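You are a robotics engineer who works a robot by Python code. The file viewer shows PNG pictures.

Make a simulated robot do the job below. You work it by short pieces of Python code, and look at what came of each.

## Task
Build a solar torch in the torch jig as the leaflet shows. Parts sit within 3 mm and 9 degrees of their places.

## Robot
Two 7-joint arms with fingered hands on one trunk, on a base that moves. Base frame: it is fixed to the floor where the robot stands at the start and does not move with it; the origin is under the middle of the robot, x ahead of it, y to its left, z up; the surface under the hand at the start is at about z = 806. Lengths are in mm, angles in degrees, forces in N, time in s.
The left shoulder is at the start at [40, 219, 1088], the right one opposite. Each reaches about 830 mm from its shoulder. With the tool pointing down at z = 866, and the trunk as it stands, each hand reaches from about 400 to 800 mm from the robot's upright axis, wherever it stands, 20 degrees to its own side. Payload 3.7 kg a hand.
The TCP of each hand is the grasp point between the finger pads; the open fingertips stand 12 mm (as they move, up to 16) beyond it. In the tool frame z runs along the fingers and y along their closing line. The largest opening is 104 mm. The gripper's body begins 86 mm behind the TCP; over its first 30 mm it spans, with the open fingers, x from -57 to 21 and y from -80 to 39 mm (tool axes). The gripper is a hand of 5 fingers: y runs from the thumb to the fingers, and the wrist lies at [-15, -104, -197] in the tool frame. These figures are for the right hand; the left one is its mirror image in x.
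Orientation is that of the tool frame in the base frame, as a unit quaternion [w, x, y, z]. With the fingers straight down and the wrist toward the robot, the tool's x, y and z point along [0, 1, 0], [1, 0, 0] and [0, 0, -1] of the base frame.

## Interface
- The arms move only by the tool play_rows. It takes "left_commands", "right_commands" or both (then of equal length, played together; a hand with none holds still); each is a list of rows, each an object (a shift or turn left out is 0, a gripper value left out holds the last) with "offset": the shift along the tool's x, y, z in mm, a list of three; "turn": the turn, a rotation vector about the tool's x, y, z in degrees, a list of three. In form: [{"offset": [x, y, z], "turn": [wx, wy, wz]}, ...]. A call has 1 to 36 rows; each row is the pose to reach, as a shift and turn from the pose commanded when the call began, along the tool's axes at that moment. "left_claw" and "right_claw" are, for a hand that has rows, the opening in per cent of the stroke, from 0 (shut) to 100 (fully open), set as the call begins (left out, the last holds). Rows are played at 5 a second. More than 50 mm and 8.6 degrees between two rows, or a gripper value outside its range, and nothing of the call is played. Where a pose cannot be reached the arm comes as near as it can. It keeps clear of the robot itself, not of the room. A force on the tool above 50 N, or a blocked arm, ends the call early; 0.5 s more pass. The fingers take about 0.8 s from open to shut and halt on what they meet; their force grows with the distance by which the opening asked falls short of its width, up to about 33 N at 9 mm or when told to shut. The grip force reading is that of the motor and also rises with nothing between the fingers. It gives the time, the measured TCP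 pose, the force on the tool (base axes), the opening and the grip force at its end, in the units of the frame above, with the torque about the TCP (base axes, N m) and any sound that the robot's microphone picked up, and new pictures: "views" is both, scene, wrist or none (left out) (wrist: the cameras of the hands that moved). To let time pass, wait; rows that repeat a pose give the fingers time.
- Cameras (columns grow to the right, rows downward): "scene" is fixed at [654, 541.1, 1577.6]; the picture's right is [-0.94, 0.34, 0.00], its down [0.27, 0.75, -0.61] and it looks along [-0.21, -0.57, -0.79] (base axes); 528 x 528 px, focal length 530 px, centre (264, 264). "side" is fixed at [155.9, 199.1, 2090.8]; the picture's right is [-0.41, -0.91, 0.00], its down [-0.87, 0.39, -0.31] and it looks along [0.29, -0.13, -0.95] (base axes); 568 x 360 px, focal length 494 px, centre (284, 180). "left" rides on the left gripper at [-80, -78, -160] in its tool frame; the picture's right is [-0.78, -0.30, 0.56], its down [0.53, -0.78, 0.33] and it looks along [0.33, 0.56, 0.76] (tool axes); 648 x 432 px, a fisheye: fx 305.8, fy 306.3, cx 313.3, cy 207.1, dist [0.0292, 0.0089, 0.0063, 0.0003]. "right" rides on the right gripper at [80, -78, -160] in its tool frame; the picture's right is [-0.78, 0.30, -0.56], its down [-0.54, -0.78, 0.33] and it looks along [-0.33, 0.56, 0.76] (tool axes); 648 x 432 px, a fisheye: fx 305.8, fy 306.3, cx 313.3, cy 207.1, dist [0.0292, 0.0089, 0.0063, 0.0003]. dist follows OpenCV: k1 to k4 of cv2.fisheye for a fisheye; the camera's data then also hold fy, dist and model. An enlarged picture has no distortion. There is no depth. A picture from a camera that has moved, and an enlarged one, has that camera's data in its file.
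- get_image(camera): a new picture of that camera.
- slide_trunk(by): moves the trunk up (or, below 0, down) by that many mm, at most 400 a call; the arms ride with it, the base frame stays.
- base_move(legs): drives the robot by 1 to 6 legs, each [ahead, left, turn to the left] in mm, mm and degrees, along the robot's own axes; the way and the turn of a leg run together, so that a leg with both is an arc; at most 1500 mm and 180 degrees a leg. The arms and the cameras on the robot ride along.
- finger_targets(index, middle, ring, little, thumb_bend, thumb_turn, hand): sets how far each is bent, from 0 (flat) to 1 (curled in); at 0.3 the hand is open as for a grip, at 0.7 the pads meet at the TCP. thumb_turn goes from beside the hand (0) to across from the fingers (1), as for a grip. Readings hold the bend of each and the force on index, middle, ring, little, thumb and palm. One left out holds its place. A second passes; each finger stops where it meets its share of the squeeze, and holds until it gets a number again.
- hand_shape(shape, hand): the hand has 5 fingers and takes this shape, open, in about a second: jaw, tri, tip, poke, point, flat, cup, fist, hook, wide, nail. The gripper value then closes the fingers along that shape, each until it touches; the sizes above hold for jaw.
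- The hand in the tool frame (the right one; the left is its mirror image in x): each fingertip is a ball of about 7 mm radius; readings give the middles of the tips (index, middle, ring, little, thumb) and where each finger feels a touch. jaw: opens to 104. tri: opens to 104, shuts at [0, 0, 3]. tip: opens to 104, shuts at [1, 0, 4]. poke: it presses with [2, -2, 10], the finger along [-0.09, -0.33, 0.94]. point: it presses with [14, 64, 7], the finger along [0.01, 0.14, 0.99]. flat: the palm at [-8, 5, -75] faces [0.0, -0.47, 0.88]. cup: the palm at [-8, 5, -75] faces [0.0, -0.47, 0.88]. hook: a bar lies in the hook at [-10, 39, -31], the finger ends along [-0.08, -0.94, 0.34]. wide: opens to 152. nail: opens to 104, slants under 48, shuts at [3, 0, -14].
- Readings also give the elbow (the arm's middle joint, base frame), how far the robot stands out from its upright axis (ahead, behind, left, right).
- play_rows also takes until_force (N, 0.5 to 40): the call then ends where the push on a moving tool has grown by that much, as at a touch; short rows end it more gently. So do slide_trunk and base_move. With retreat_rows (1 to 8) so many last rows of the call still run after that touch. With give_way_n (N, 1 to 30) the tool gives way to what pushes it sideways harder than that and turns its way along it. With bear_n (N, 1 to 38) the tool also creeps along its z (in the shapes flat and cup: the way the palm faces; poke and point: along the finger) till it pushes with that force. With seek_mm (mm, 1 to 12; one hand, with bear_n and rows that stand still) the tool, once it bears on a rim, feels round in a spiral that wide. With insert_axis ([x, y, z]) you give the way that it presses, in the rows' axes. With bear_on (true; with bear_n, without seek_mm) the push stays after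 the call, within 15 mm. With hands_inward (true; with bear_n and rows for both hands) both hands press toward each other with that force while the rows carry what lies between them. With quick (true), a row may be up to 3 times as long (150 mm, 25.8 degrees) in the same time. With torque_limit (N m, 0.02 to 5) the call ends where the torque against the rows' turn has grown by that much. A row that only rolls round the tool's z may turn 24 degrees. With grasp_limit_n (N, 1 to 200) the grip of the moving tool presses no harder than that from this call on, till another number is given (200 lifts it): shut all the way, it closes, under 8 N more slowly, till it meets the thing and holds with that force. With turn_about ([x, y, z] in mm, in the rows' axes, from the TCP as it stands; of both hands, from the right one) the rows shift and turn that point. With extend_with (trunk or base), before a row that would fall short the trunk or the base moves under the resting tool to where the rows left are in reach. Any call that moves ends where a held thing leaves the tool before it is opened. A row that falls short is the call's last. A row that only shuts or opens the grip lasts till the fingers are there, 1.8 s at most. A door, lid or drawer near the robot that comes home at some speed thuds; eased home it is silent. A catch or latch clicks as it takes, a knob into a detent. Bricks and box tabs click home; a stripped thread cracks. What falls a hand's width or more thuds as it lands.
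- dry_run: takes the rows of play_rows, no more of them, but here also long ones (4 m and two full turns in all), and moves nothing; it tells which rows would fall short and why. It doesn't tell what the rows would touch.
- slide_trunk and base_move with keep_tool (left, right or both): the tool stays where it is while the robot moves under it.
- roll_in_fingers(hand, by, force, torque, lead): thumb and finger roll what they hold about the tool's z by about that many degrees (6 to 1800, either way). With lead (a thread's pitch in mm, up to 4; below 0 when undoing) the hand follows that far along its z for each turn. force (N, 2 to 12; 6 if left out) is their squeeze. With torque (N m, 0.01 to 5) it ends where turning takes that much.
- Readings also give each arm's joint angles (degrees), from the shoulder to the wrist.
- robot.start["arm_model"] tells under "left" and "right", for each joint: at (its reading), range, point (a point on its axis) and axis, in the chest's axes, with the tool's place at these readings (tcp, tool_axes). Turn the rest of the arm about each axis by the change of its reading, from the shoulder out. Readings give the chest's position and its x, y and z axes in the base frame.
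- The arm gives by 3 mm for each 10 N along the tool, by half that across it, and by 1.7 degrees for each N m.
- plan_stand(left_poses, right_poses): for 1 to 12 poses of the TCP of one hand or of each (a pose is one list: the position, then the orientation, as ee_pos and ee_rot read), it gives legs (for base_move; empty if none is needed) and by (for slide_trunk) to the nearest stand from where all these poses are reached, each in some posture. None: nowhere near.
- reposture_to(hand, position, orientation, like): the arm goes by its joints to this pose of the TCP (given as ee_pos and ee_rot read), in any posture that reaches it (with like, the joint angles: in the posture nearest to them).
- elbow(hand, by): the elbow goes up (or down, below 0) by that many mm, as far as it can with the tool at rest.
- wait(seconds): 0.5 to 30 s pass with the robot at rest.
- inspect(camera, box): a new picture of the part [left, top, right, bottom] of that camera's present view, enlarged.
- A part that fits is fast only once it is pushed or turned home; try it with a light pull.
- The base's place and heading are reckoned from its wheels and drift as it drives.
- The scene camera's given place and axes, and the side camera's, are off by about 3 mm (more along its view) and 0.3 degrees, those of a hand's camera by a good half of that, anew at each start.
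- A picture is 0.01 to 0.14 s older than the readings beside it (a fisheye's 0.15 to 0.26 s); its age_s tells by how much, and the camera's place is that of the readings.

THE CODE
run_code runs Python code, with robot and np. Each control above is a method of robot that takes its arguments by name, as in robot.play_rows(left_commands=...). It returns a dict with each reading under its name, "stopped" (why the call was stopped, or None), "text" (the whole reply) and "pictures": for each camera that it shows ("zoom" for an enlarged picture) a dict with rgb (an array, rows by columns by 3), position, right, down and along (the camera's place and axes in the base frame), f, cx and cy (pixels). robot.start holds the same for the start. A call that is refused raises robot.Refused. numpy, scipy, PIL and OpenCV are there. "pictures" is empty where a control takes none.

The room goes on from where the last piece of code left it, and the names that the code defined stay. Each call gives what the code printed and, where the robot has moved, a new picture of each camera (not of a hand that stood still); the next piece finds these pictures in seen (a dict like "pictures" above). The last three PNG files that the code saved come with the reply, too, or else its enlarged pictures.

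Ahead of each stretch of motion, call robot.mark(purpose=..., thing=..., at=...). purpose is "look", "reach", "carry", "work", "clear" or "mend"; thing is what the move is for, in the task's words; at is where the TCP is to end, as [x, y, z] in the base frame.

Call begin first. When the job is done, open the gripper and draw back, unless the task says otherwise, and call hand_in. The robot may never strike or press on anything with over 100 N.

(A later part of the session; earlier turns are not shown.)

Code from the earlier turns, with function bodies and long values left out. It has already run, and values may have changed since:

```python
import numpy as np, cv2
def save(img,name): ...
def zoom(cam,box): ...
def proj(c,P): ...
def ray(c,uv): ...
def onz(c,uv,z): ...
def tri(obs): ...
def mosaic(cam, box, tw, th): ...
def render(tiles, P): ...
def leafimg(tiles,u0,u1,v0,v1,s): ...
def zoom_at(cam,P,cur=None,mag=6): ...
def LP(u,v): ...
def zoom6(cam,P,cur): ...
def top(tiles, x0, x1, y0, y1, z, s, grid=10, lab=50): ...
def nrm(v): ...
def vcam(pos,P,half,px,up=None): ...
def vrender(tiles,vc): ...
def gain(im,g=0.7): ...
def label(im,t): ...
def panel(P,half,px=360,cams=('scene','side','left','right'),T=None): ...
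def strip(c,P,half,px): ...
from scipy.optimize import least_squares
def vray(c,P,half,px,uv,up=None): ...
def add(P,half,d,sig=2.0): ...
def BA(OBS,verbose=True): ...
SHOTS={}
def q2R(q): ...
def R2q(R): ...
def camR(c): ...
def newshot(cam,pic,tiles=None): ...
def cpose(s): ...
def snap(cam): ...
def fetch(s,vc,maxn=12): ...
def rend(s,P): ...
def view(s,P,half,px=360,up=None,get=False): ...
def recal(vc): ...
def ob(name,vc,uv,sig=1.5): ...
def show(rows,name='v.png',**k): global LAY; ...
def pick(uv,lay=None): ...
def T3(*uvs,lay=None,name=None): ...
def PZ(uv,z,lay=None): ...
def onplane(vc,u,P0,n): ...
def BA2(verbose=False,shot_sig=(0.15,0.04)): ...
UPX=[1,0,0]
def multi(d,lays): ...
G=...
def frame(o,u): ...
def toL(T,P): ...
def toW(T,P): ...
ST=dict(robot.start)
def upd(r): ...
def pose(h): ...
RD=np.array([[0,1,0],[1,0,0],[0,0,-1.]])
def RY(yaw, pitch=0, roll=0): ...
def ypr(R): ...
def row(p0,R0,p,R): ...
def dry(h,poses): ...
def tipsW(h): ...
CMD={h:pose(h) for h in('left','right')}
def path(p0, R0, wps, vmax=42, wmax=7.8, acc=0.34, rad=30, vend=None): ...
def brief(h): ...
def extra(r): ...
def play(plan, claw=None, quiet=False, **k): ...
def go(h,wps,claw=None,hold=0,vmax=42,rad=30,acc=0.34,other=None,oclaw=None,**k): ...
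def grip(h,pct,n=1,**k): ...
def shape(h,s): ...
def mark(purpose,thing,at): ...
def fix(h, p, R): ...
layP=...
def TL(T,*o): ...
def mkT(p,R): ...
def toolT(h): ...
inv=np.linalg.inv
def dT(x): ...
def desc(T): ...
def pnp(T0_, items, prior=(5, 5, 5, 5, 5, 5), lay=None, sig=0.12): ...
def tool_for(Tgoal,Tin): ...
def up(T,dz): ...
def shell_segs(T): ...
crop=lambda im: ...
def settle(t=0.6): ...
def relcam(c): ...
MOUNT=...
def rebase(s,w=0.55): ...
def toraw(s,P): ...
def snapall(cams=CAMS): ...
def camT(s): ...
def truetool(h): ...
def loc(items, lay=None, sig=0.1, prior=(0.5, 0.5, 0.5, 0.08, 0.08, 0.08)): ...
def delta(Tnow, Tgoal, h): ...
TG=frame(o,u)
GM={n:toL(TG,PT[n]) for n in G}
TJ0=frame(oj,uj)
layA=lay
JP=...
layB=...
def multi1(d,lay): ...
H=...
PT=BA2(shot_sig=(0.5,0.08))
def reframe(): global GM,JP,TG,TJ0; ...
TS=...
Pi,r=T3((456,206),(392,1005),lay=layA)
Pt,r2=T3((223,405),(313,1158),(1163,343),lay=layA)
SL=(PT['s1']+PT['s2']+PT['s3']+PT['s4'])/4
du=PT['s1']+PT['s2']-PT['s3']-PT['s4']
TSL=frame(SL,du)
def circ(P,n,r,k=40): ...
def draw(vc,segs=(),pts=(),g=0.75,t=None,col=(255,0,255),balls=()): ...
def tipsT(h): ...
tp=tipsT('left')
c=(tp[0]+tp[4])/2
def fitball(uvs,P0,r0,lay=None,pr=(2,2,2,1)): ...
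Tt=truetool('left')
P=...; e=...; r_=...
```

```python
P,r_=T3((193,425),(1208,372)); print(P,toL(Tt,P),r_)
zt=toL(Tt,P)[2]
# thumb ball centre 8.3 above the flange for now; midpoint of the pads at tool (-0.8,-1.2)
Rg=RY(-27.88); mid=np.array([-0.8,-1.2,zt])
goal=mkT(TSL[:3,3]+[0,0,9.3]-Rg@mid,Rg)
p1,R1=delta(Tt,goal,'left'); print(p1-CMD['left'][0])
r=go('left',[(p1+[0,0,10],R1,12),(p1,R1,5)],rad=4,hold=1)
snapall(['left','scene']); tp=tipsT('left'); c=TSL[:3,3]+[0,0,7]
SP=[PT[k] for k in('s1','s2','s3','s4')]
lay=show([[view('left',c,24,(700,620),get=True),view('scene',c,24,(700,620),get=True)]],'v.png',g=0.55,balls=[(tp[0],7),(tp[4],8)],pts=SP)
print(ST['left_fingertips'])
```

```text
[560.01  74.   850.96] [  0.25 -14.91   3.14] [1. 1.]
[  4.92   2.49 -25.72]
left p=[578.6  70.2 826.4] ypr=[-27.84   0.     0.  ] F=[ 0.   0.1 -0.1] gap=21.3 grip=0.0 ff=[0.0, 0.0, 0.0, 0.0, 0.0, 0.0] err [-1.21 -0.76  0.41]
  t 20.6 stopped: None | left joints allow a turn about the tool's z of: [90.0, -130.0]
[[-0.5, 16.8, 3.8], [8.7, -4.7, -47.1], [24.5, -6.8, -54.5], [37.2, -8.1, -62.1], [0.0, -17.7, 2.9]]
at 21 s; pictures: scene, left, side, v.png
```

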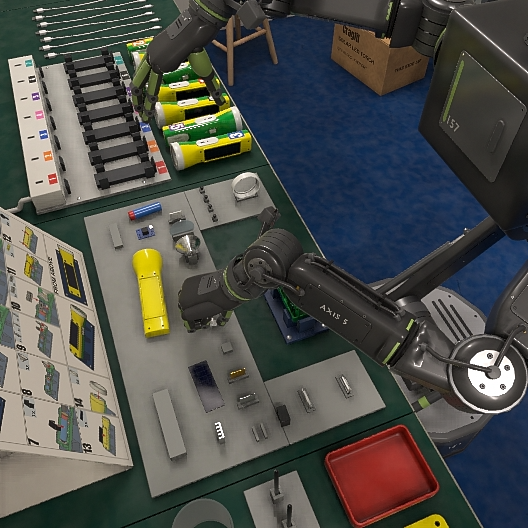

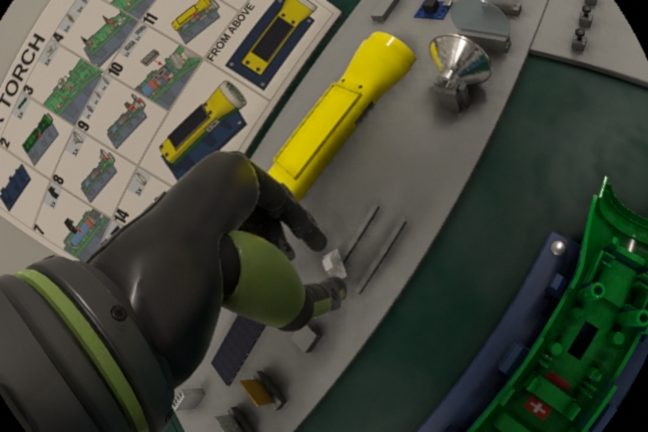

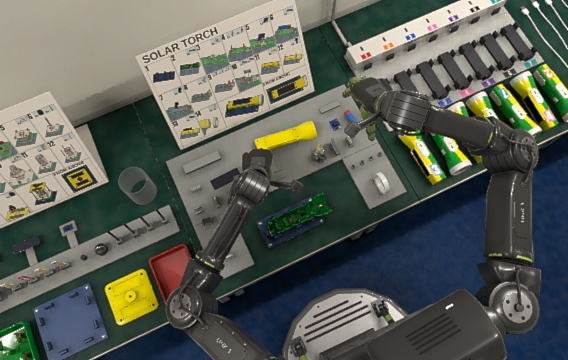

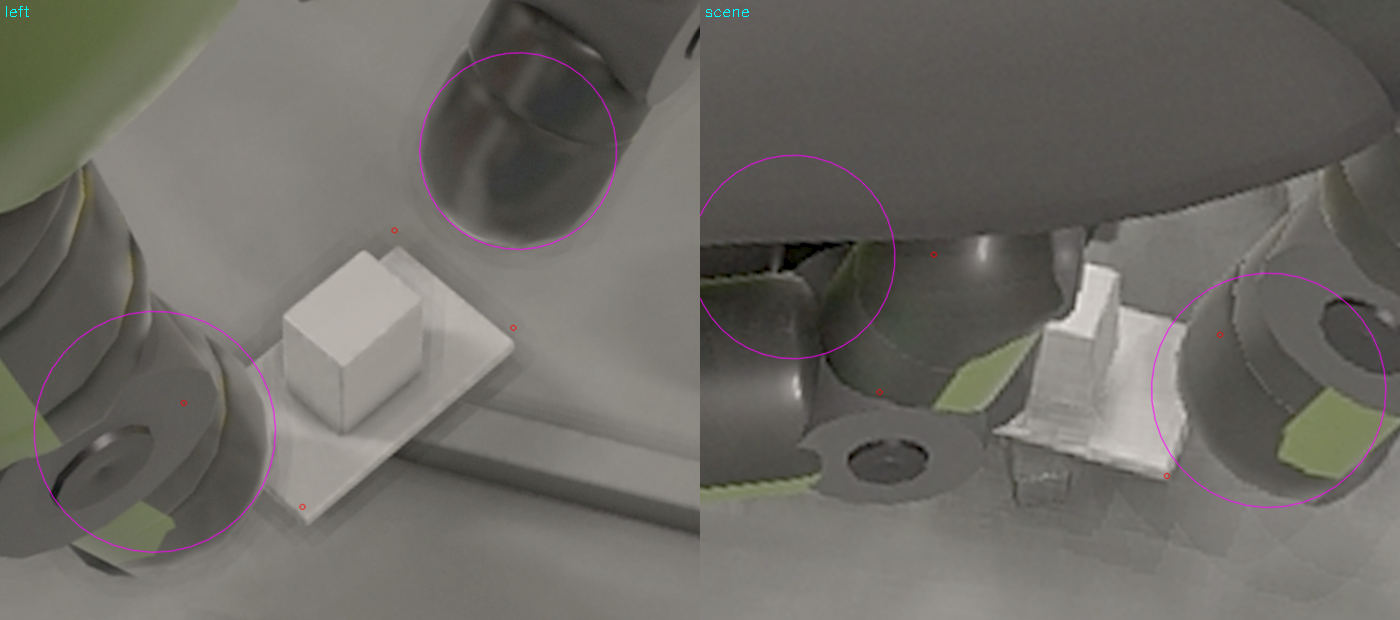

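```python
loc([(PT['s1'],(397,246)),(PT['s2'],(514,347)),(PT['s3'],(308,523))])
Tt=truetool('left'); P,r_=T3((150,443),(1296,390)); print('thumb',toL(TSL,P),toL(Tt,P),r_)
print('tips by reading',toL(TSL,tipsT('left')[[0,4]]))
print('index',toL(TSL,PZ((519,149),tipsT('left')[0][2])))
print(toL(TSL,Tt[:3,3]),'true-cmd',Tt[:3,3]-CMD['left'][0])
vc,u=pick((342,366)); 
for uv in [(342,366),(284,315),(363,251),(420,294)]: print(toL(TSL,PZ(uv,TSL[2,3]+9)))
print(toL(TSL,PZ((343,433),TSL[2,3])))
```

```text
loc left [-0.96 -0.15 -0.19  0.02 -0.06  0.02] res [0.06 0.24 0.17]
thumb [-17.69   1.88   9.17] [ -0.68 -19.48   2.27] [0.68 0.68]
tips by reading [[ 18.59   2.11   7.65]
 [-15.91   2.56   8.55]]
index [18.79  2.2   7.65]
[ 1.78  2.58 11.45] true-cmd [-0.45 -0.32  1.4 ]
[-3.65 -2.66  9.  ]
[-3.58  3.05  9.  ]
[3.97 3.04 9.  ]
[ 4.24 -2.23  9.  ]
[-3.49 -2.56  0.  ]
at 21 s; pictures: none, as the robot has not moved
```

```python
p0,R0=CMD['left']; p1=p0+TSL[:3,:3]@np.array([-1.1,-2.1,-0.8])
play({'left':[((p0+p1)/2,R0),(p1,R0),(p1,R0)]})
r=grip('left',0,grasp_limit_n=5); print(ST['left_fingertips'])
snapall(['left','scene']); tp=tipsT('left')
lay=show([[view('left',c,24,(700,620),get=True),view('scene',c,24,(700,620),get=True)]],'v.png',g=0.7,balls=[(tp[0],7),(tp[4],8)],pts=SP)
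```

```text
left p=[577.8  69.4 826. ] ypr=[-27.84   0.     0.  ] F=[-1.2 -0.2 -1. ] gap=21.3 grip=0.1 ff=[0.0, 0.1, 0.1, 0.0, 0.1, 0.1] err [-0.05 -0.22  0.81]
  t 21.2 stopped: None | left joints allow a turn about the tool's z of: [90.0, -130.0]
left p=[578.1  68.7 827.3] ypr=[-27.84   0.     0.  ] F=[-0.7  0.6  2.2] gap=0.2 grip=5.2 ff=[2.5, 0.0, 0.0, 0.1, 3.0, 0.0] err [ 0.25 -0.92  2.11]
  t 22.3 stopped: None | left_mean force: [-0.18, -0.17, 0.61] | left_touch: [[-0.9, 7.4, 6.9], -, -, -, [-0.6, -4.7, 6.1]] | right_mean force: [0.09, -0.12, 0.07] | left joints allow a turn about the tool's z of: [90.0, -130.0]
[[-0.9, 9.7, 5.3], [8.7, -4.7, -47.1], [24.5, -6.8, -54.5], [37.2, -8.1, -62.1], [0.3, -9.8, 4.2]]
at 22 s; pictures: scene, left, side, v.png
```

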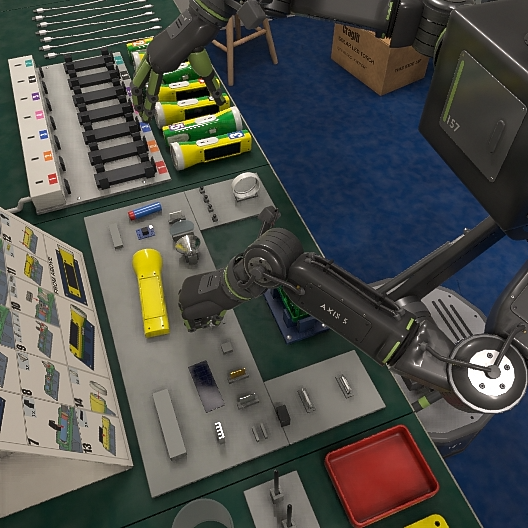

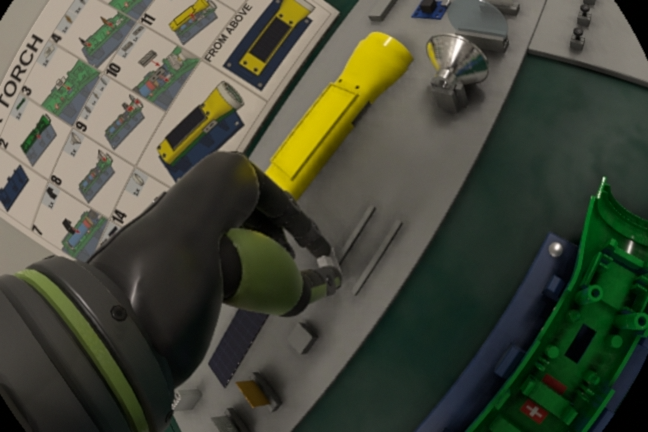

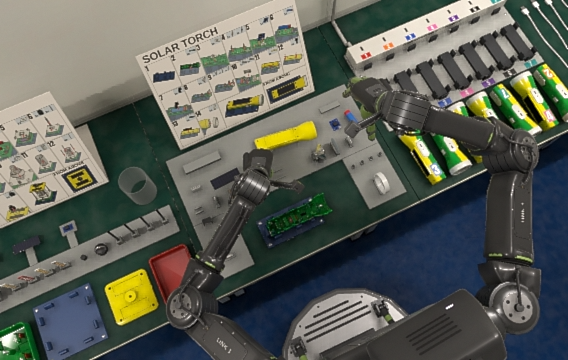

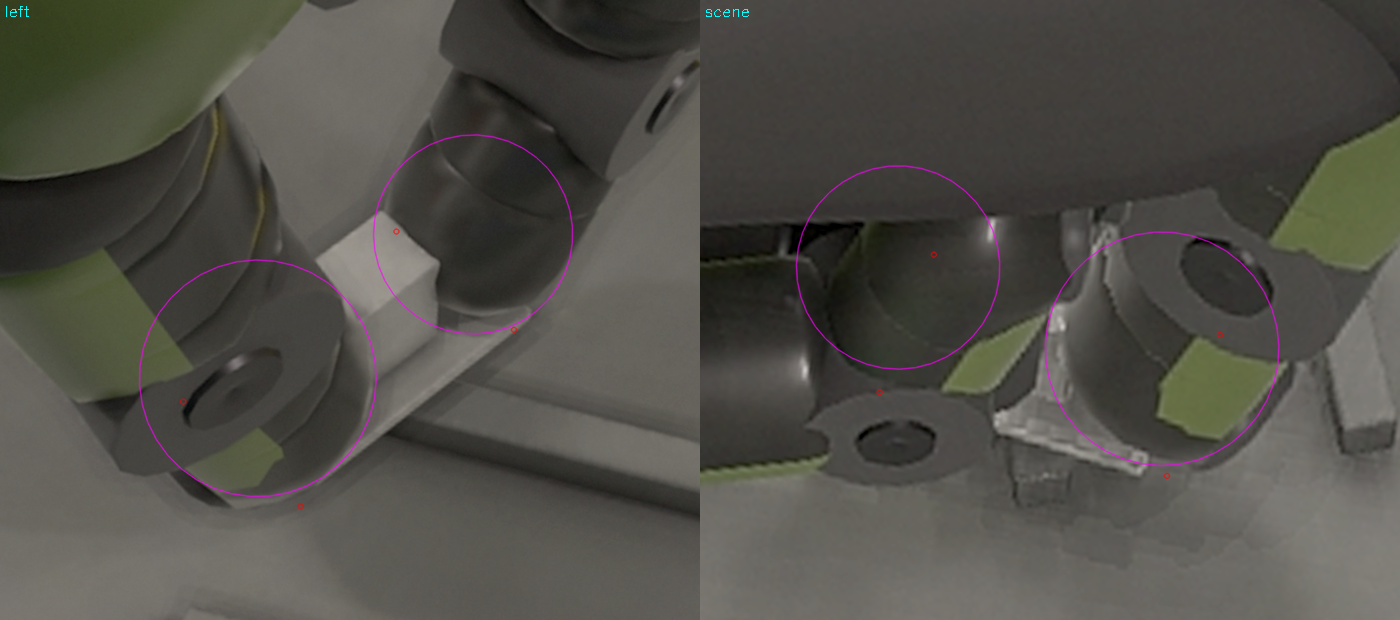

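```python
Tin=mkT([0,1.3,11.3],RD.T)   # slider frame in tool
Tg_sl=TS@mkT([92.75,0,-13.3],np.eye(3))
p1,R1=tool_for(up(Tg_sl,30),Tin); p1=p1-[-0.3,-0.3,1.4]
mark('carry','white slider',p1-[0,0,30])
p0,R0=CMD['left']
r=go('left',[(p0+[0,0,55],R0,18),(p1+[0,0,25],R1),(p1,R1,12)],rad=25,hold=2)
snapall(); tp=tipsT('left'); Tp=truetool('left')@Tin
def box_segs(T,lo,hi):
    (a,b,c),(d,e,f)=lo,hi
    s=[[(a,b,z),(d,b,z),(d,e,z),(a,e,z),(a,b,z)] for z in(c,f)]+[[(x,y,c),(x,y,f)] for x in(a,d) for y in(b,e)]
    return [toW(T,q) for q in s]
def slider_segs(T): return box_segs(T,(-10.45,-5.95,-1.4),(10.45,5.95,0))+box_segs(T,(-3.9,-2.85,0),(3.9,2.85,9))
SH=[toW(TS,m) for m in GM.values()]
c=toW(TS,[93,0,4])
lay=show([[view('left',c,34,700,UPX,get=True),view('right',c,34,700,UPX,get=True)],[view('scene',c,40,(700,500),UPX,get=True),view('side',c,40,(700,500),UPX,get=True)]],'v.png',g=0.65,pts=SH+JP,segs=slider_segs(Tp))
```

```text
left p=[434.3  25.7 871.4] ypr=[-88.74   0.11   0.23] F=[ 0.4 -0.3  0. ] gap=0.2 grip=4.5 ff=[5.8, 0.0, 0.0, 0.0, 6.0, 0.1] err [0.95 0.62 2.02]
  t 25.7 stopped: None | left_mean force: [-0.02, -0.19, -0.14] | left_touch: [[-0.6, 5.4, 4.5], -, -, -, [1.1, -2.8, 4.9]] | right_mean force: [-0.46, 0.21, 0.4] | left joints allow a turn about the tool's z of: [150.0, -180.0]
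at 26 s; pictures: scene, left, side, v.png
```

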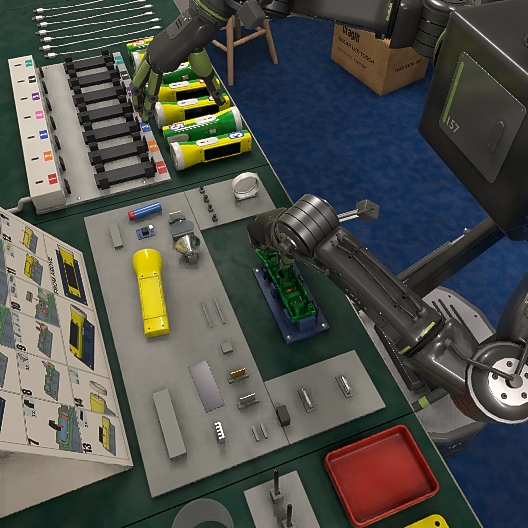

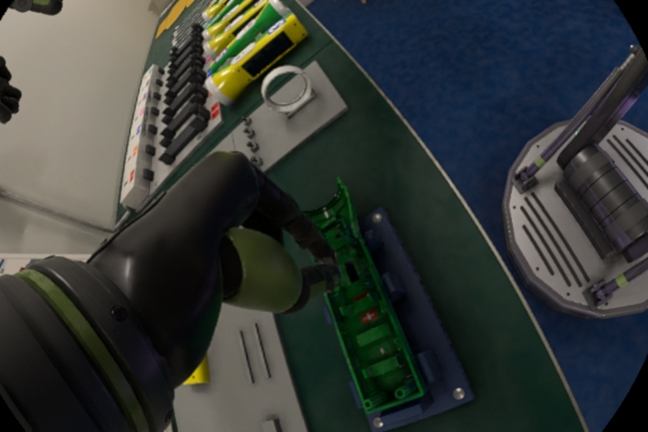

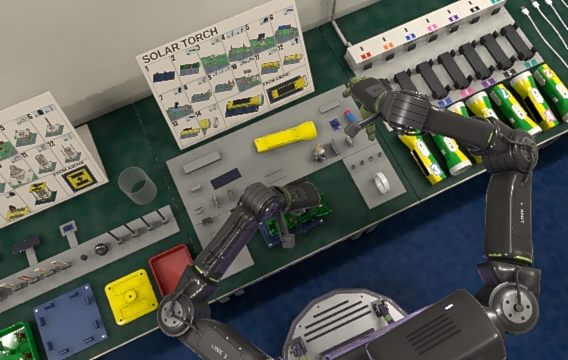

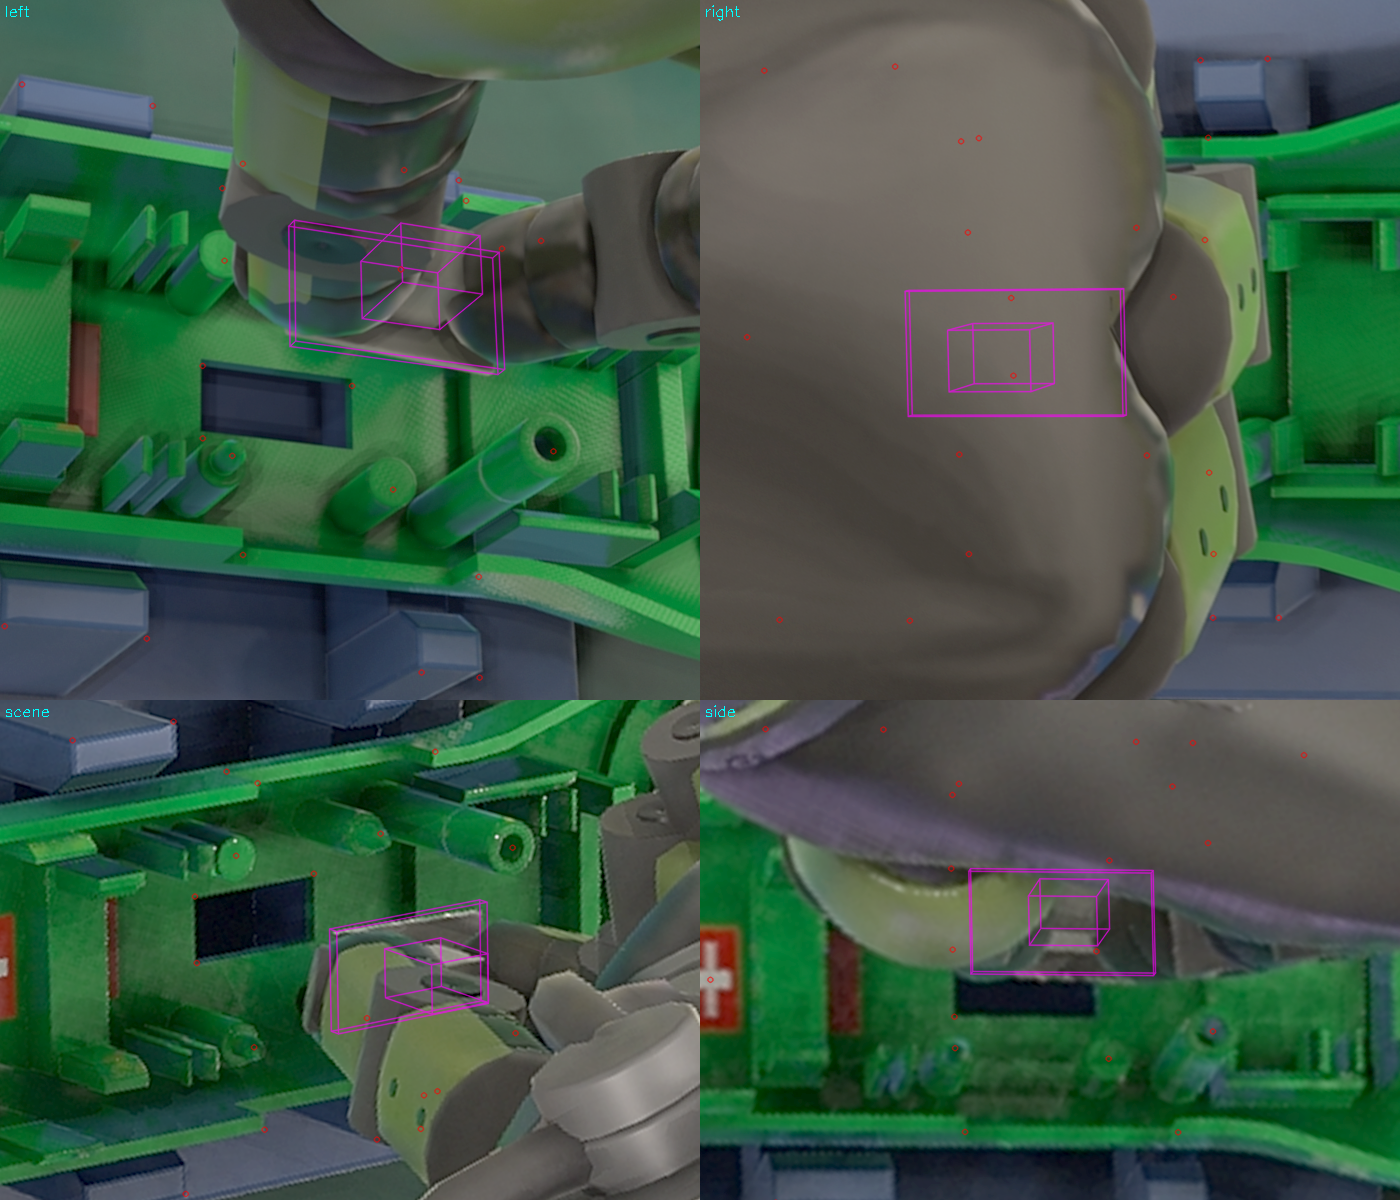

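```python
def S(n): return toW(TS,GM['g_'+n])
loc([(S('wfr'),(202,360)),(S('wff'),(353,381)),(S('fn'),(549,443)),(S('postn'),(391,482)),(PT['Bnof'],(147,627)),(PT['Cnor'],(420,660)),(PT['Cnof'],(479,666)),(PT['Bfof'],(152,96))])
Tt=truetool('left'); print('true-cmd',Tt[:3,3]-CMD['left'][0],ST['left_fingertips'])
Tp=Tt@Tin; c=Tp[:3,3]
lay=show([[view('left',c,17,(700,500),UPX),view('scene',c,17,(700,500),UPX)],[view('side',c,17,(700,500),UPX)]],'v.png',g=0.65,pts=[toW(Tp,(a*10.45,b*5.95,0)) for a in(-1,1) for b in(-1,1)]+[toW(Tp,(a*3.9,b*2.85,9)) for a in(-1,1) for b in(-1,1)])
```

```text
loc left [ 0.41 -0.68 -0.97  0.01  0.05  0.  ] res [0.24 0.4  0.23 0.17 0.13 0.25 0.21 0.29]
true-cmd [-0.93 -0.11  2.2 ] [[-0.9, 9.7, 5.3], [7.4, -2.4, -56.7], [25.2, -4.7, -64.0], [36.3, -5.9, -69.2], [0.5, -8.0, 4.6]]
at 26 s; pictures: v.png
```

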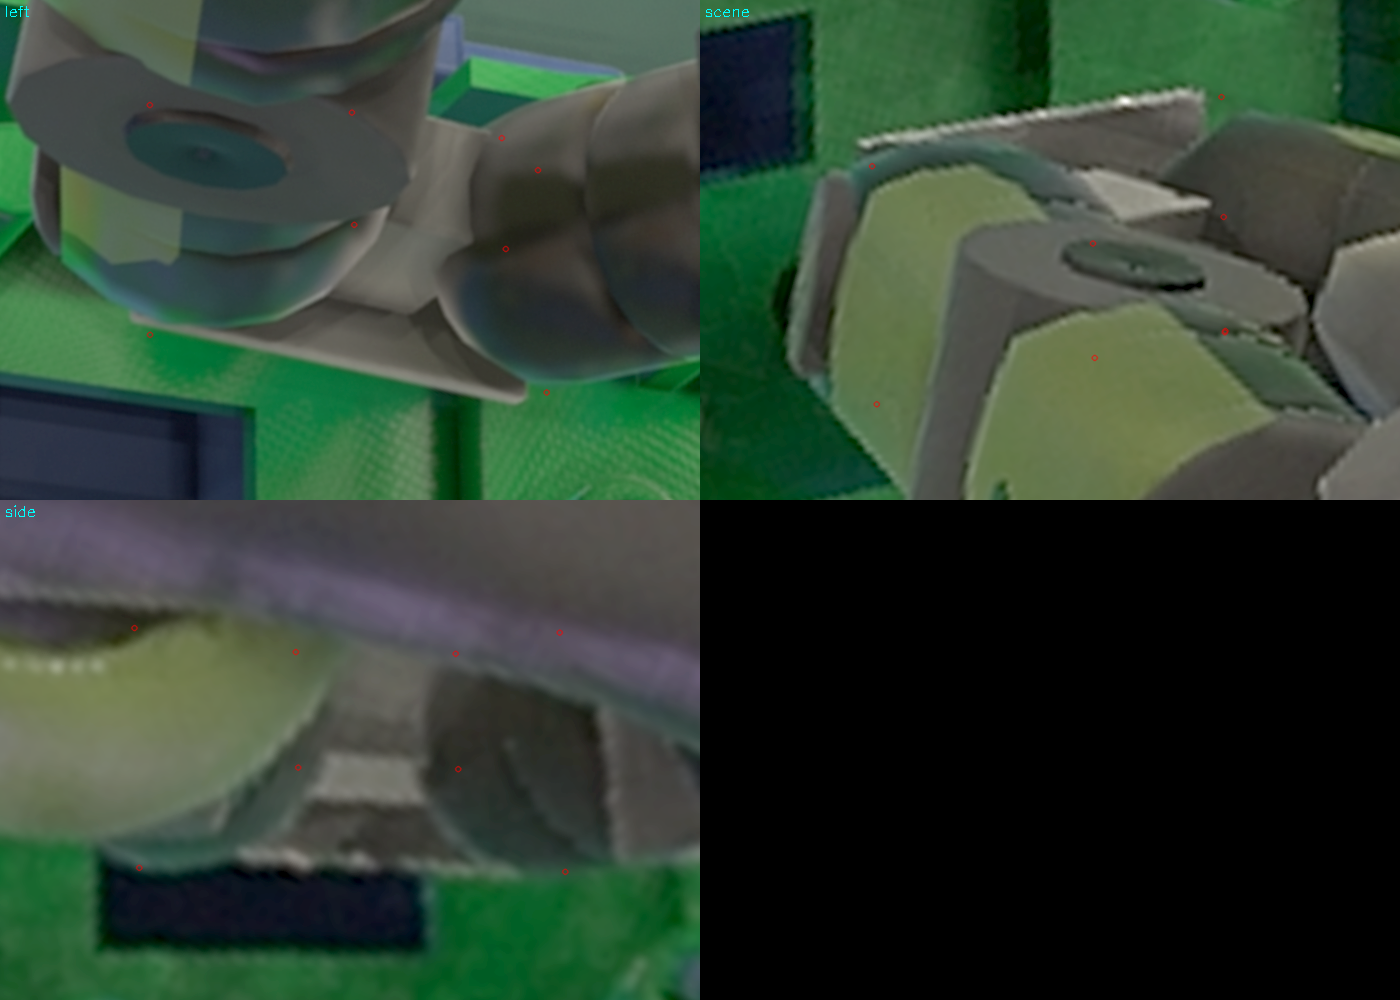

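```python
Tn=pnp(Tp,[((-10.45,-5.95,0),(131,312)),((10.45,-5.95,0),(525,391)),((-10.45,5.95,0),(858,147)),((10.45,5.95,0),(1203,95)),((3.9,2.85,9),(1208,203))],prior=(2,2,1.5,3,3,4))
print(desc(inv(Tg_sl)@Tn)); Tin=inv(Tt)@Tn; print(desc(Tin))
p1,R1=delta(Tn,Tg_sl,'left'); print(p1-CMD['left'][0],ypr(R1))
Tgoal=Tg_sl@inv(Tin); print('tips at goal (shell frame)',toL(TS,toW(Tgoal,np.array(ST['left_fingertips'])[[0,4]])))
```

```text
pnp d [-0.77  0.51 -0.38 -2.18  1.04 -2.47] sd [0.1  0.07 0.16 0.83 0.52 0.34] res [0.04 0.01 0.01 0.02 0.03]
p=[-0.99 -0.02 30.42] rot=[-2.22  1.23 -2.2 ]
p=[ 0.51  0.53 11.68] rot=[123.92 129.38   3.56]
[ -0.34  -0.79 -30.46] [-86.84  -1.32   2.37]
tips at goal (shell frame) [[101.86  -1.26  -6.8 ]
 [ 84.1   -0.65  -6.38]]
at 26 s; pictures: none, as the robot has not moved
```

```python
def goal_with(Tgoal,Tin,R):
    # tool pose with orientation R that puts the part's origin at Tgoal's origin
    return mkT(Tgoal[:3,3]-R@Tin[:3,3],R)
def cmd_for(h,Ttool):
    Tt=truetool(h); pc,Rc=CMD[h]; return pc+Ttool[:3,3]-Tt[:3,3], Ttool[:3,:3]@Tt[:3,:3].T@Rc
Tgt=goal_with(Tg_sl@mkT([-0.8,0.3,0],np.eye(3)),Tin,RY(-87.3,-0.5,-0.5))
p1,R1=cmd_for('left',Tgt); print(p1-CMD['left'][0])
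r=go('left',[(p1+[0,0,14],R1,8),(p1+[0,0,-0.6],R1,2.5)],rad=4,until_force=2.0,hold=1)
print(pose('left')[0]-p1)
snapall(['left','scene']); Tp=truetool('left')@Tin; c=toW(TS,[95,0,-5])
lay=show([[view('left',c,30,(700,600),UPX,get=True),view('scene',c,30,(700,600),UPX,get=True)]],'v.png',g=0.6,pts=SH+JP,segs=slider_segs(Tg_sl)[:2])
```

```text
[  0.53  -0.08 -30.42]
left p=[433.8  23.9 841.4] ypr=[-87.71  -0.91  -0.25] F=[-0.1  0.5  1.7] gap=0.2 grip=5.1 ff=[7.0, 0.0, 0.0, 0.1, 6.4, 0.0] err [-0.08 -1.1   3.04]
  t 27.8 stopped: None | left_touch: [[-0.1, 6.2, 5.3], -, -, -, [-0.3, -3.2, 3.7]] | left joints allow a turn about the tool's z of: [150.0, -180.0]
[-0.08 -1.1   2.44]
at 28 s; pictures: scene, left, side, v.png
```

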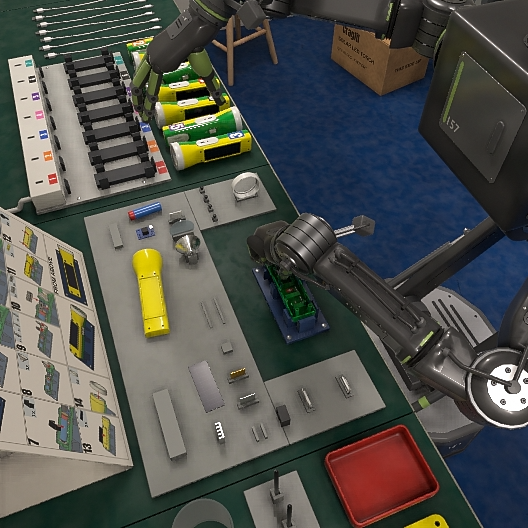

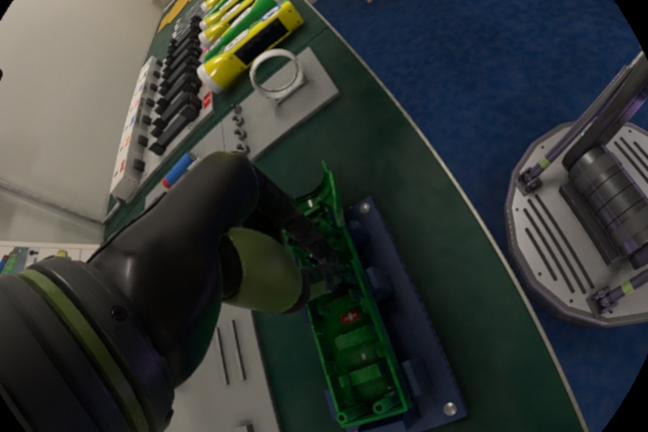

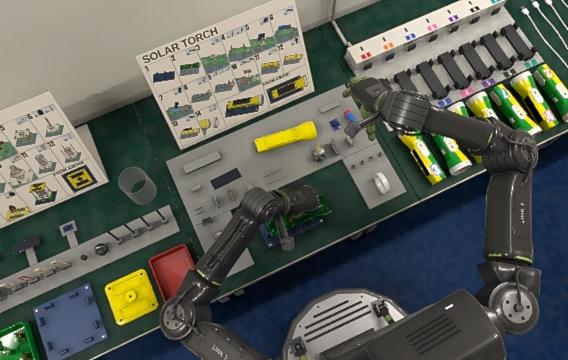

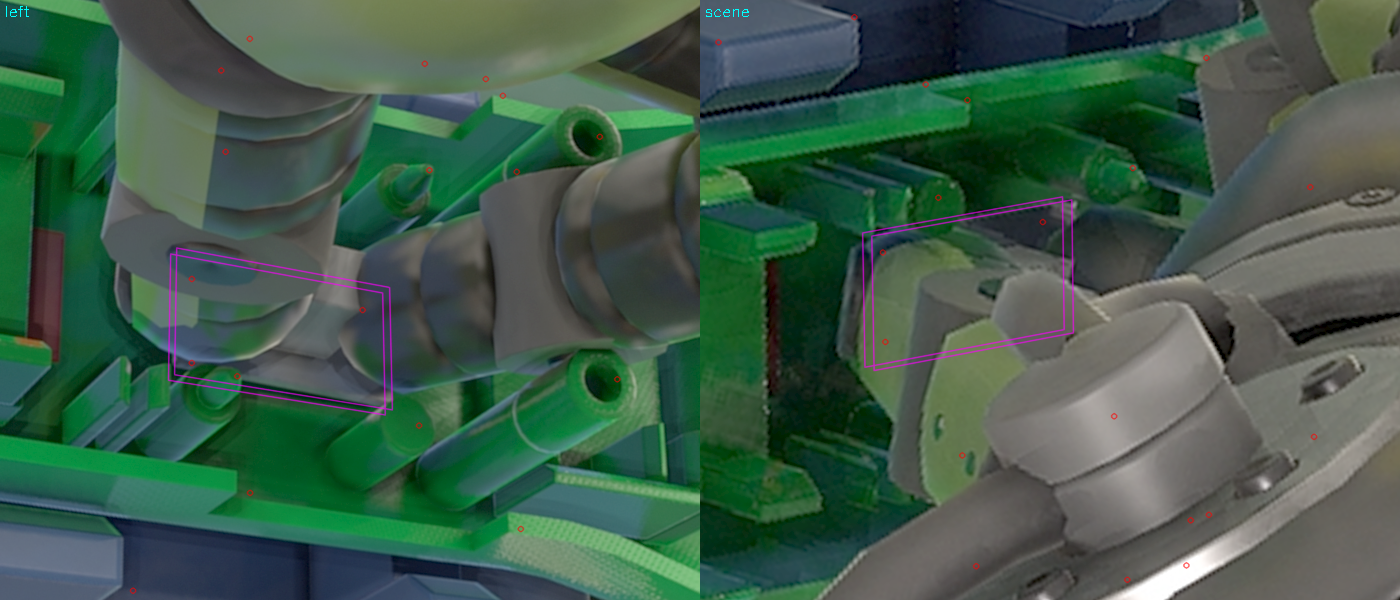

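```python
OFF={'left':np.array([-0.7,-0.3,1.7]),'right':np.zeros(3)}   # true minus commanded
p0,R0=CMD['left']
mark('clear','white slider',p0+[0,0,45])
grip('left',11,n=2); print(ST['left_fingertips'])
go('left',[(p0+[0,0,42],R0,14)])
bc=(PT['b1']+PT['b2'])/2; db=PT['b1']-PT['b2']; TB=frame(bc,[db[1],-db[0]]); print(desc(TB),np.linalg.norm(db))
yb=np.degrees(np.arctan2(TB[1,0],TB[0,0])); Rg=RY(yb)
PIN=np.array([-0.3,0.5,4.6])
pg=bc+[0,0,-3.2]-Rg@PIN
mark('reach','brass contact',pg)
r=go('left',[(pg+[-10,-10,62],Rg),(pg+[0,0,22]-OFF['left'],Rg,25),(pg-OFF['left'],Rg,8)],claw=18,rad=25,hold=2)
snapall(); tp=tipsT('left'); print(ST['left_fingertips'])
c=bc+[0,0,-6]
def plate_segs(T,hw,h,t): return box_segs(T,(-t/2,-hw,-h),(t/2,hw,0))
lay=show([[view('left',c,27,(700,600),UPX,get=True),view('scene',c,27,(700,600),UPX,get=True)],[view('right',c,27,(700,500),UPX,get=True),view('right',toW(TS,[93,0,-10]),27,(700,500),UPX,get=True)]],'v.png',g=0.7,pts=[PT['b1'],PT['b2']]+SH,segs=slider_segs(Tg_sl)[1:2],balls=[(tp[0],7),(tp[4],8)])
```

```text
left p=[433.8  24.  841. ] ypr=[-87.71  -0.68  -0.47] F=[0.1 0.8 0.2] gap=12.1 grip=0.0 ff=[0.3, 0.0, 0.0, 0.0, 0.4, 0.0] err [-0.08 -1.    2.64]
  t 29.3 stopped: None | left_mean force: [-0.27, -0.32, 0.95] | left_touch: [[-3.2, 16.1, 13.0], -, -, -, [-3.3, -18.8, 13.5]] | right_mean force: [0.17, -0.01, 0.02] | left joints allow a turn about the tool's z of: [150.0, -180.0]
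[[0.1, 14.9, 5.3], [7.4, -2.4, -56.7], [25.2, -4.7, -64.0], [36.3, -5.9, -69.2], [0.3, -16.1, 3.4]]
left p=[433.2  23.7 880.4] ypr=[-87.71  -0.79  -0.36] F=[0.4 0.9 0.3] gap=10.0 grip=0.0 ff=[0.0, 0.0, 0.0, 0.1, 0.0, 0.0] err [-0.68 -1.3   0.04]
  t 30.8 stopped: None | left joints allow a turn about the tool's z of: [150.0, -180.0]
p=[564.17 176.62 831.34] rot=[ -0.     0.   -88.81] 23.658579373719572
left p=[564.8 177.1 831.5] ypr=[-88.74   0.11   0.23] F=[-0.3 -0.9  0.6] gap=17.6 grip=0.0 ff=[0.0, 0.0, 0.1, 0.1, 0.0, 0.0] err [-0.36 -0.33  0.46]
  t 33.9 stopped: None | left_mean force: [-0.03, -0.23, -0.06] | right_mean force: [0.21, -0.03, -0.03] | left joints allow a turn about the tool's z of: [40.0, -230.0]
[[0.2, 16.2, 3.2], [9.7, -2.8, -47.3], [24.8, -7.9, -55.4], [36.3, -8.1, -62.3], [-0.6, -17.0, 2.4]]
at 34 s; pictures: scene, left, side, v.png
```

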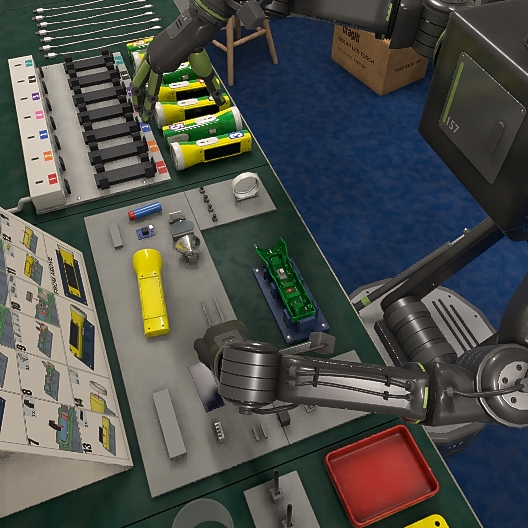

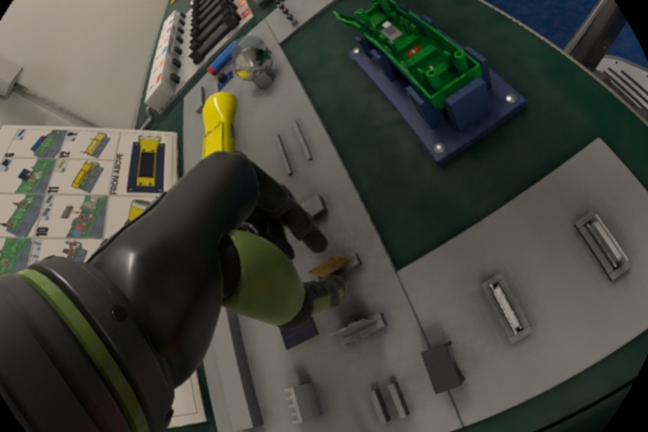

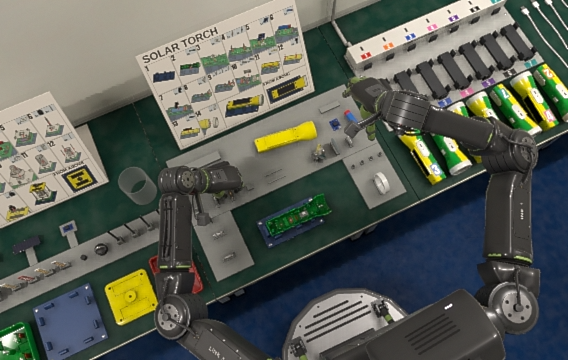

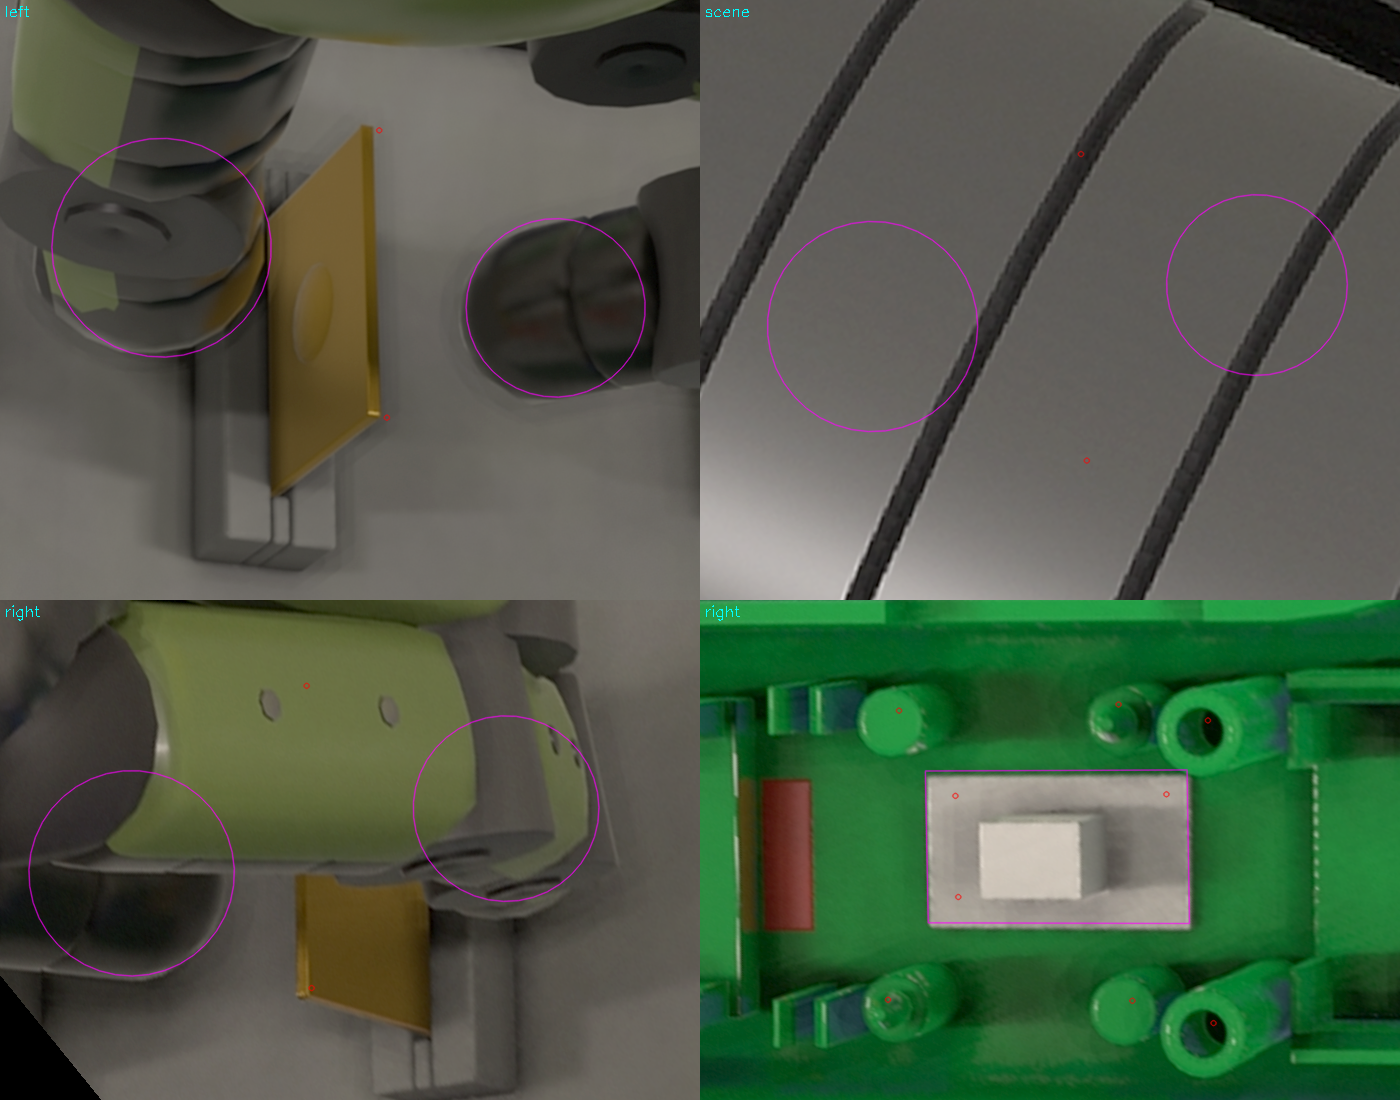

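```python
loc([(PT['b1'],(367,127)),(PT['b2'],(374,414))])
Tt=truetool('left'); e=toL(TB,toW(Tt,PIN)); print('pinch point in plate frame',e,'true-cmd',Tt[:3,3]-CMD['left'][0])
vc,u=pick((313,314)); print('bump',toL(TB,onplane(recal(vc),u,toW(TB,[-0.8,0,0]),TB[:3,0])))
vc,u=pick((272,496)); print('holder top',toL(TB,onplane(recal(vc),u,toW(TB,[-0.5,0,0]),TB[:3,0])))
def nudge(h,d,n=2,**k):
    p0,R0=CMD[h]; d=np.asarray(d,float); return play({h:[(p0+d*min(1,(i+1)/n),R0) for i in range(n+1)]},**k)
d=np.array([0,0,-3.2])-e
if np.abs(d).max()>0.7: nudge('left',TB[:3,:3]@d)
r=grip('left',0,grasp_limit_n=6); print(ST['left_fingertips'])
```

```text
loc left [-0.17 -0.74  0.11  0.06 -0.02 -0.  ] res [0.01 0.02]
pinch point in plate frame [ 1.21 -0.37 -3.38] true-cmd [-1.06 -1.51  1.52]
bump [-0.8  -0.42 -8.96]
holder top [ -0.5 -12.4 -18.1]
left p=[564.9 178.6 833.7] ypr=[-88.74   0.11   0.23] F=[0.1 0.7 0.9] gap=17.6 grip=0.1 ff=[0.0, 0.1, 0.1, 0.0, 0.1, 0.1] err [-0.6  -0.04  2.48]
  t 34.6 stopped: None | left joints allow a turn about the tool's z of: [40.0, -230.0]
left p=[564.8 178.1 833.7] ypr=[-88.62  -0.     0.11] F=[ 0.3 -1.   1.1] gap=0.0 grip=5.9 ff=[9.3, 0.0, 0.1, 0.1, 8.4, 0.0] err [-0.7  -0.54  2.48]
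  t 36.1 stopped: None | left_mean force: [0.26, -0.55, 0.25] | left_touch: [[-1.4, -1.4, 3.7], -, -, -, [0.0, -3.4, 3.9]] | right_mean force: [0.04, -0.02, 0.06] | left joints allow a turn about the tool's z of: [40.0, -230.0]
[[-1.2, 3.1, 4.6], [9.4, -3.4, -52.3], [24.7, -7.2, -60.1], [35.7, -7.1, -66.0], [0.1, -7.9, 3.1]]
at 36 s; pictures: scene, left, side
```

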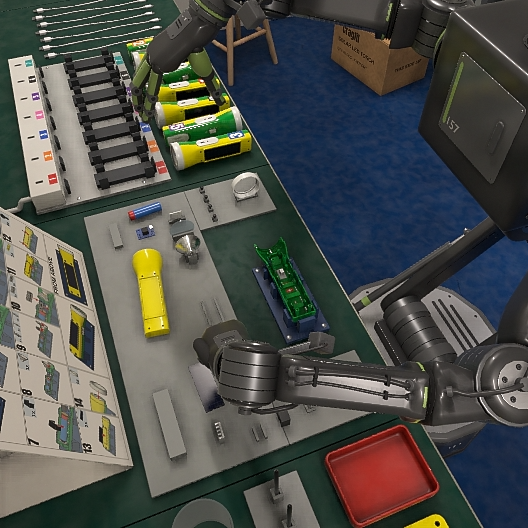

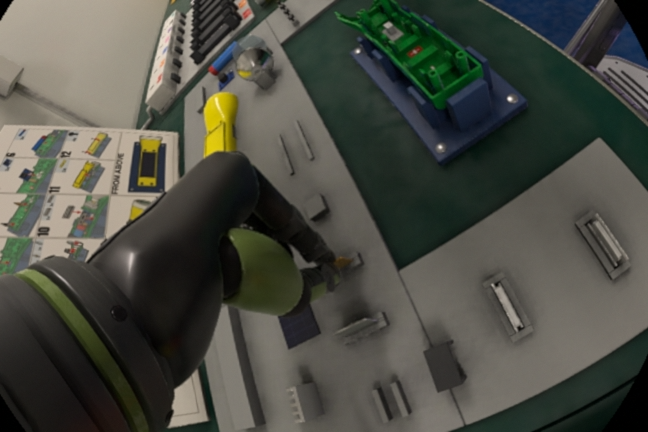

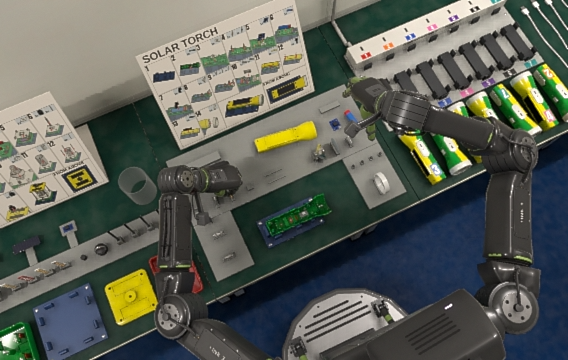

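```python
snapall(['left','right']); tp=tipsT('left')
lay=show([[view('left',c,22,(700,600),UPX,get=True),view('right',c,22,(700,600),UPX,get=True)]],'v.png',g=0.6,pts=[PT['b1'],PT['b2']],balls=[(tp[0],7),(tp[4],8)])
```

```text
at 36 s; pictures: v.png
```

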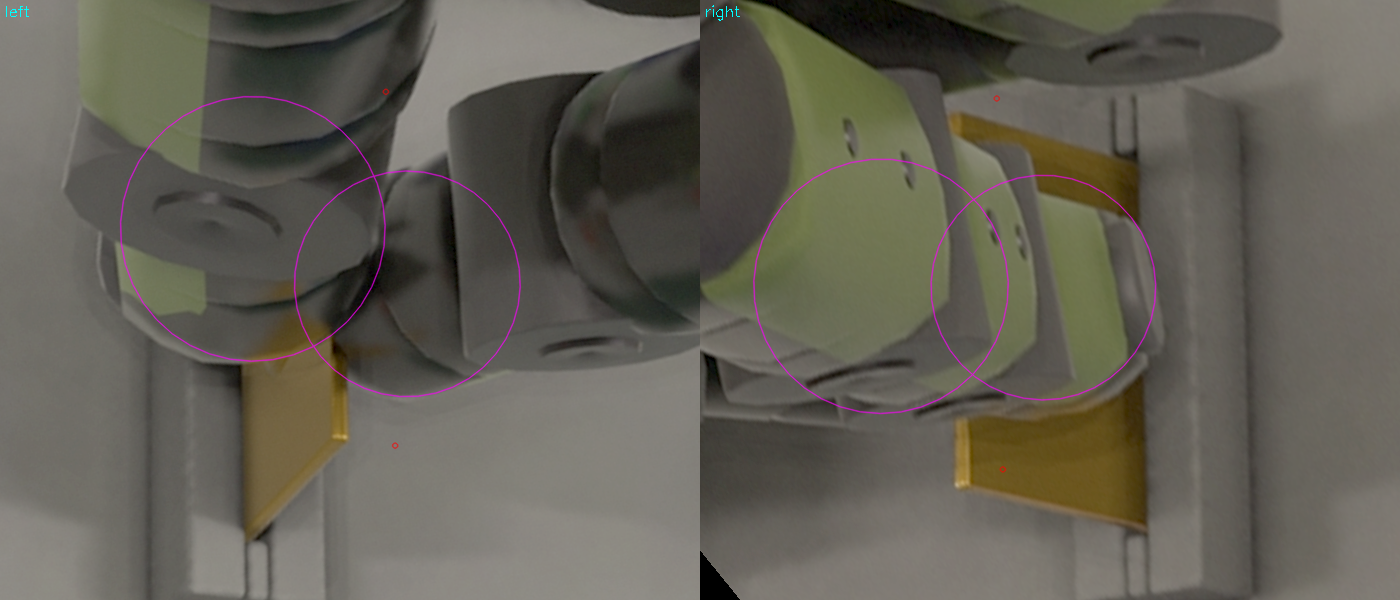

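```python
PIN=np.array([-0.5,-2.2,4.0])
Tin=mkT(PIN-[0,0,3.6],RD.T)
Tg_b=TS@mkT([76.1,0,9.0],np.eye(3))
p1,R1=tool_for(up(Tg_b,31),Tin); p1=p1-OFF['left']
mark('carry','brass contact',p1-[0,0,31])
p0,R0=CMD['left']; du=TB[:3,0]*2.6
r=go('left',[(p0+du+[0,0,1],R0,3),(p0+du+[0,0,14],R0,8),(p0+du+[0,0,75],R0,25),(p1+[0,0,28],R1),(p1,R1,12)],rad=[1,4,25,25],hold=2)
snapall(); tp=tipsT('left'); Tp=truetool('left')@Tin; print(ST['left_fingertips'])
c=toW(TS,[78,0,14])
lay=show([[view('left',c,32,700,UPX,get=True),view('scene',c,32,700,UPX,get=True)],[view('right',c,32,(700,500),UPX,get=True),view('side',c,32,(700,500),UPX,get=True)]],'v.png',g=0.65,pts=SH+JP,segs=plate_segs(Tp,11.85,23.7,1))
```

```text
left p=[433.1  39.  881.7] ypr=[-88.97   0.23   0.12] F=[ 0.8  1.2 -0.1] gap=0.0 grip=5.9 ff=[7.9, 0.0, 0.0, 0.0, 8.0, 0.0] err [-0.88  0.76  0.23]
  t 39.3 stopped: None | left_mean force: [-0.17, 0.13, -0.6] | left_touch: [[-0.5, -1.2, 3.7], -, -, -, [-0.7, -1.3, 4.7]] | right_mean force: [-0.1, -0.01, 0.4] | left joints allow a turn about the tool's z of: [150.0, -180.0]
[[-1.6, 3.4, 3.6], [8.4, -1.9, -57.7], [24.1, -4.0, -65.3], [37.2, -6.0, -70.9], [-0.2, -6.7, 3.6]]
at 39 s; pictures: scene, left, side, v.png
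```

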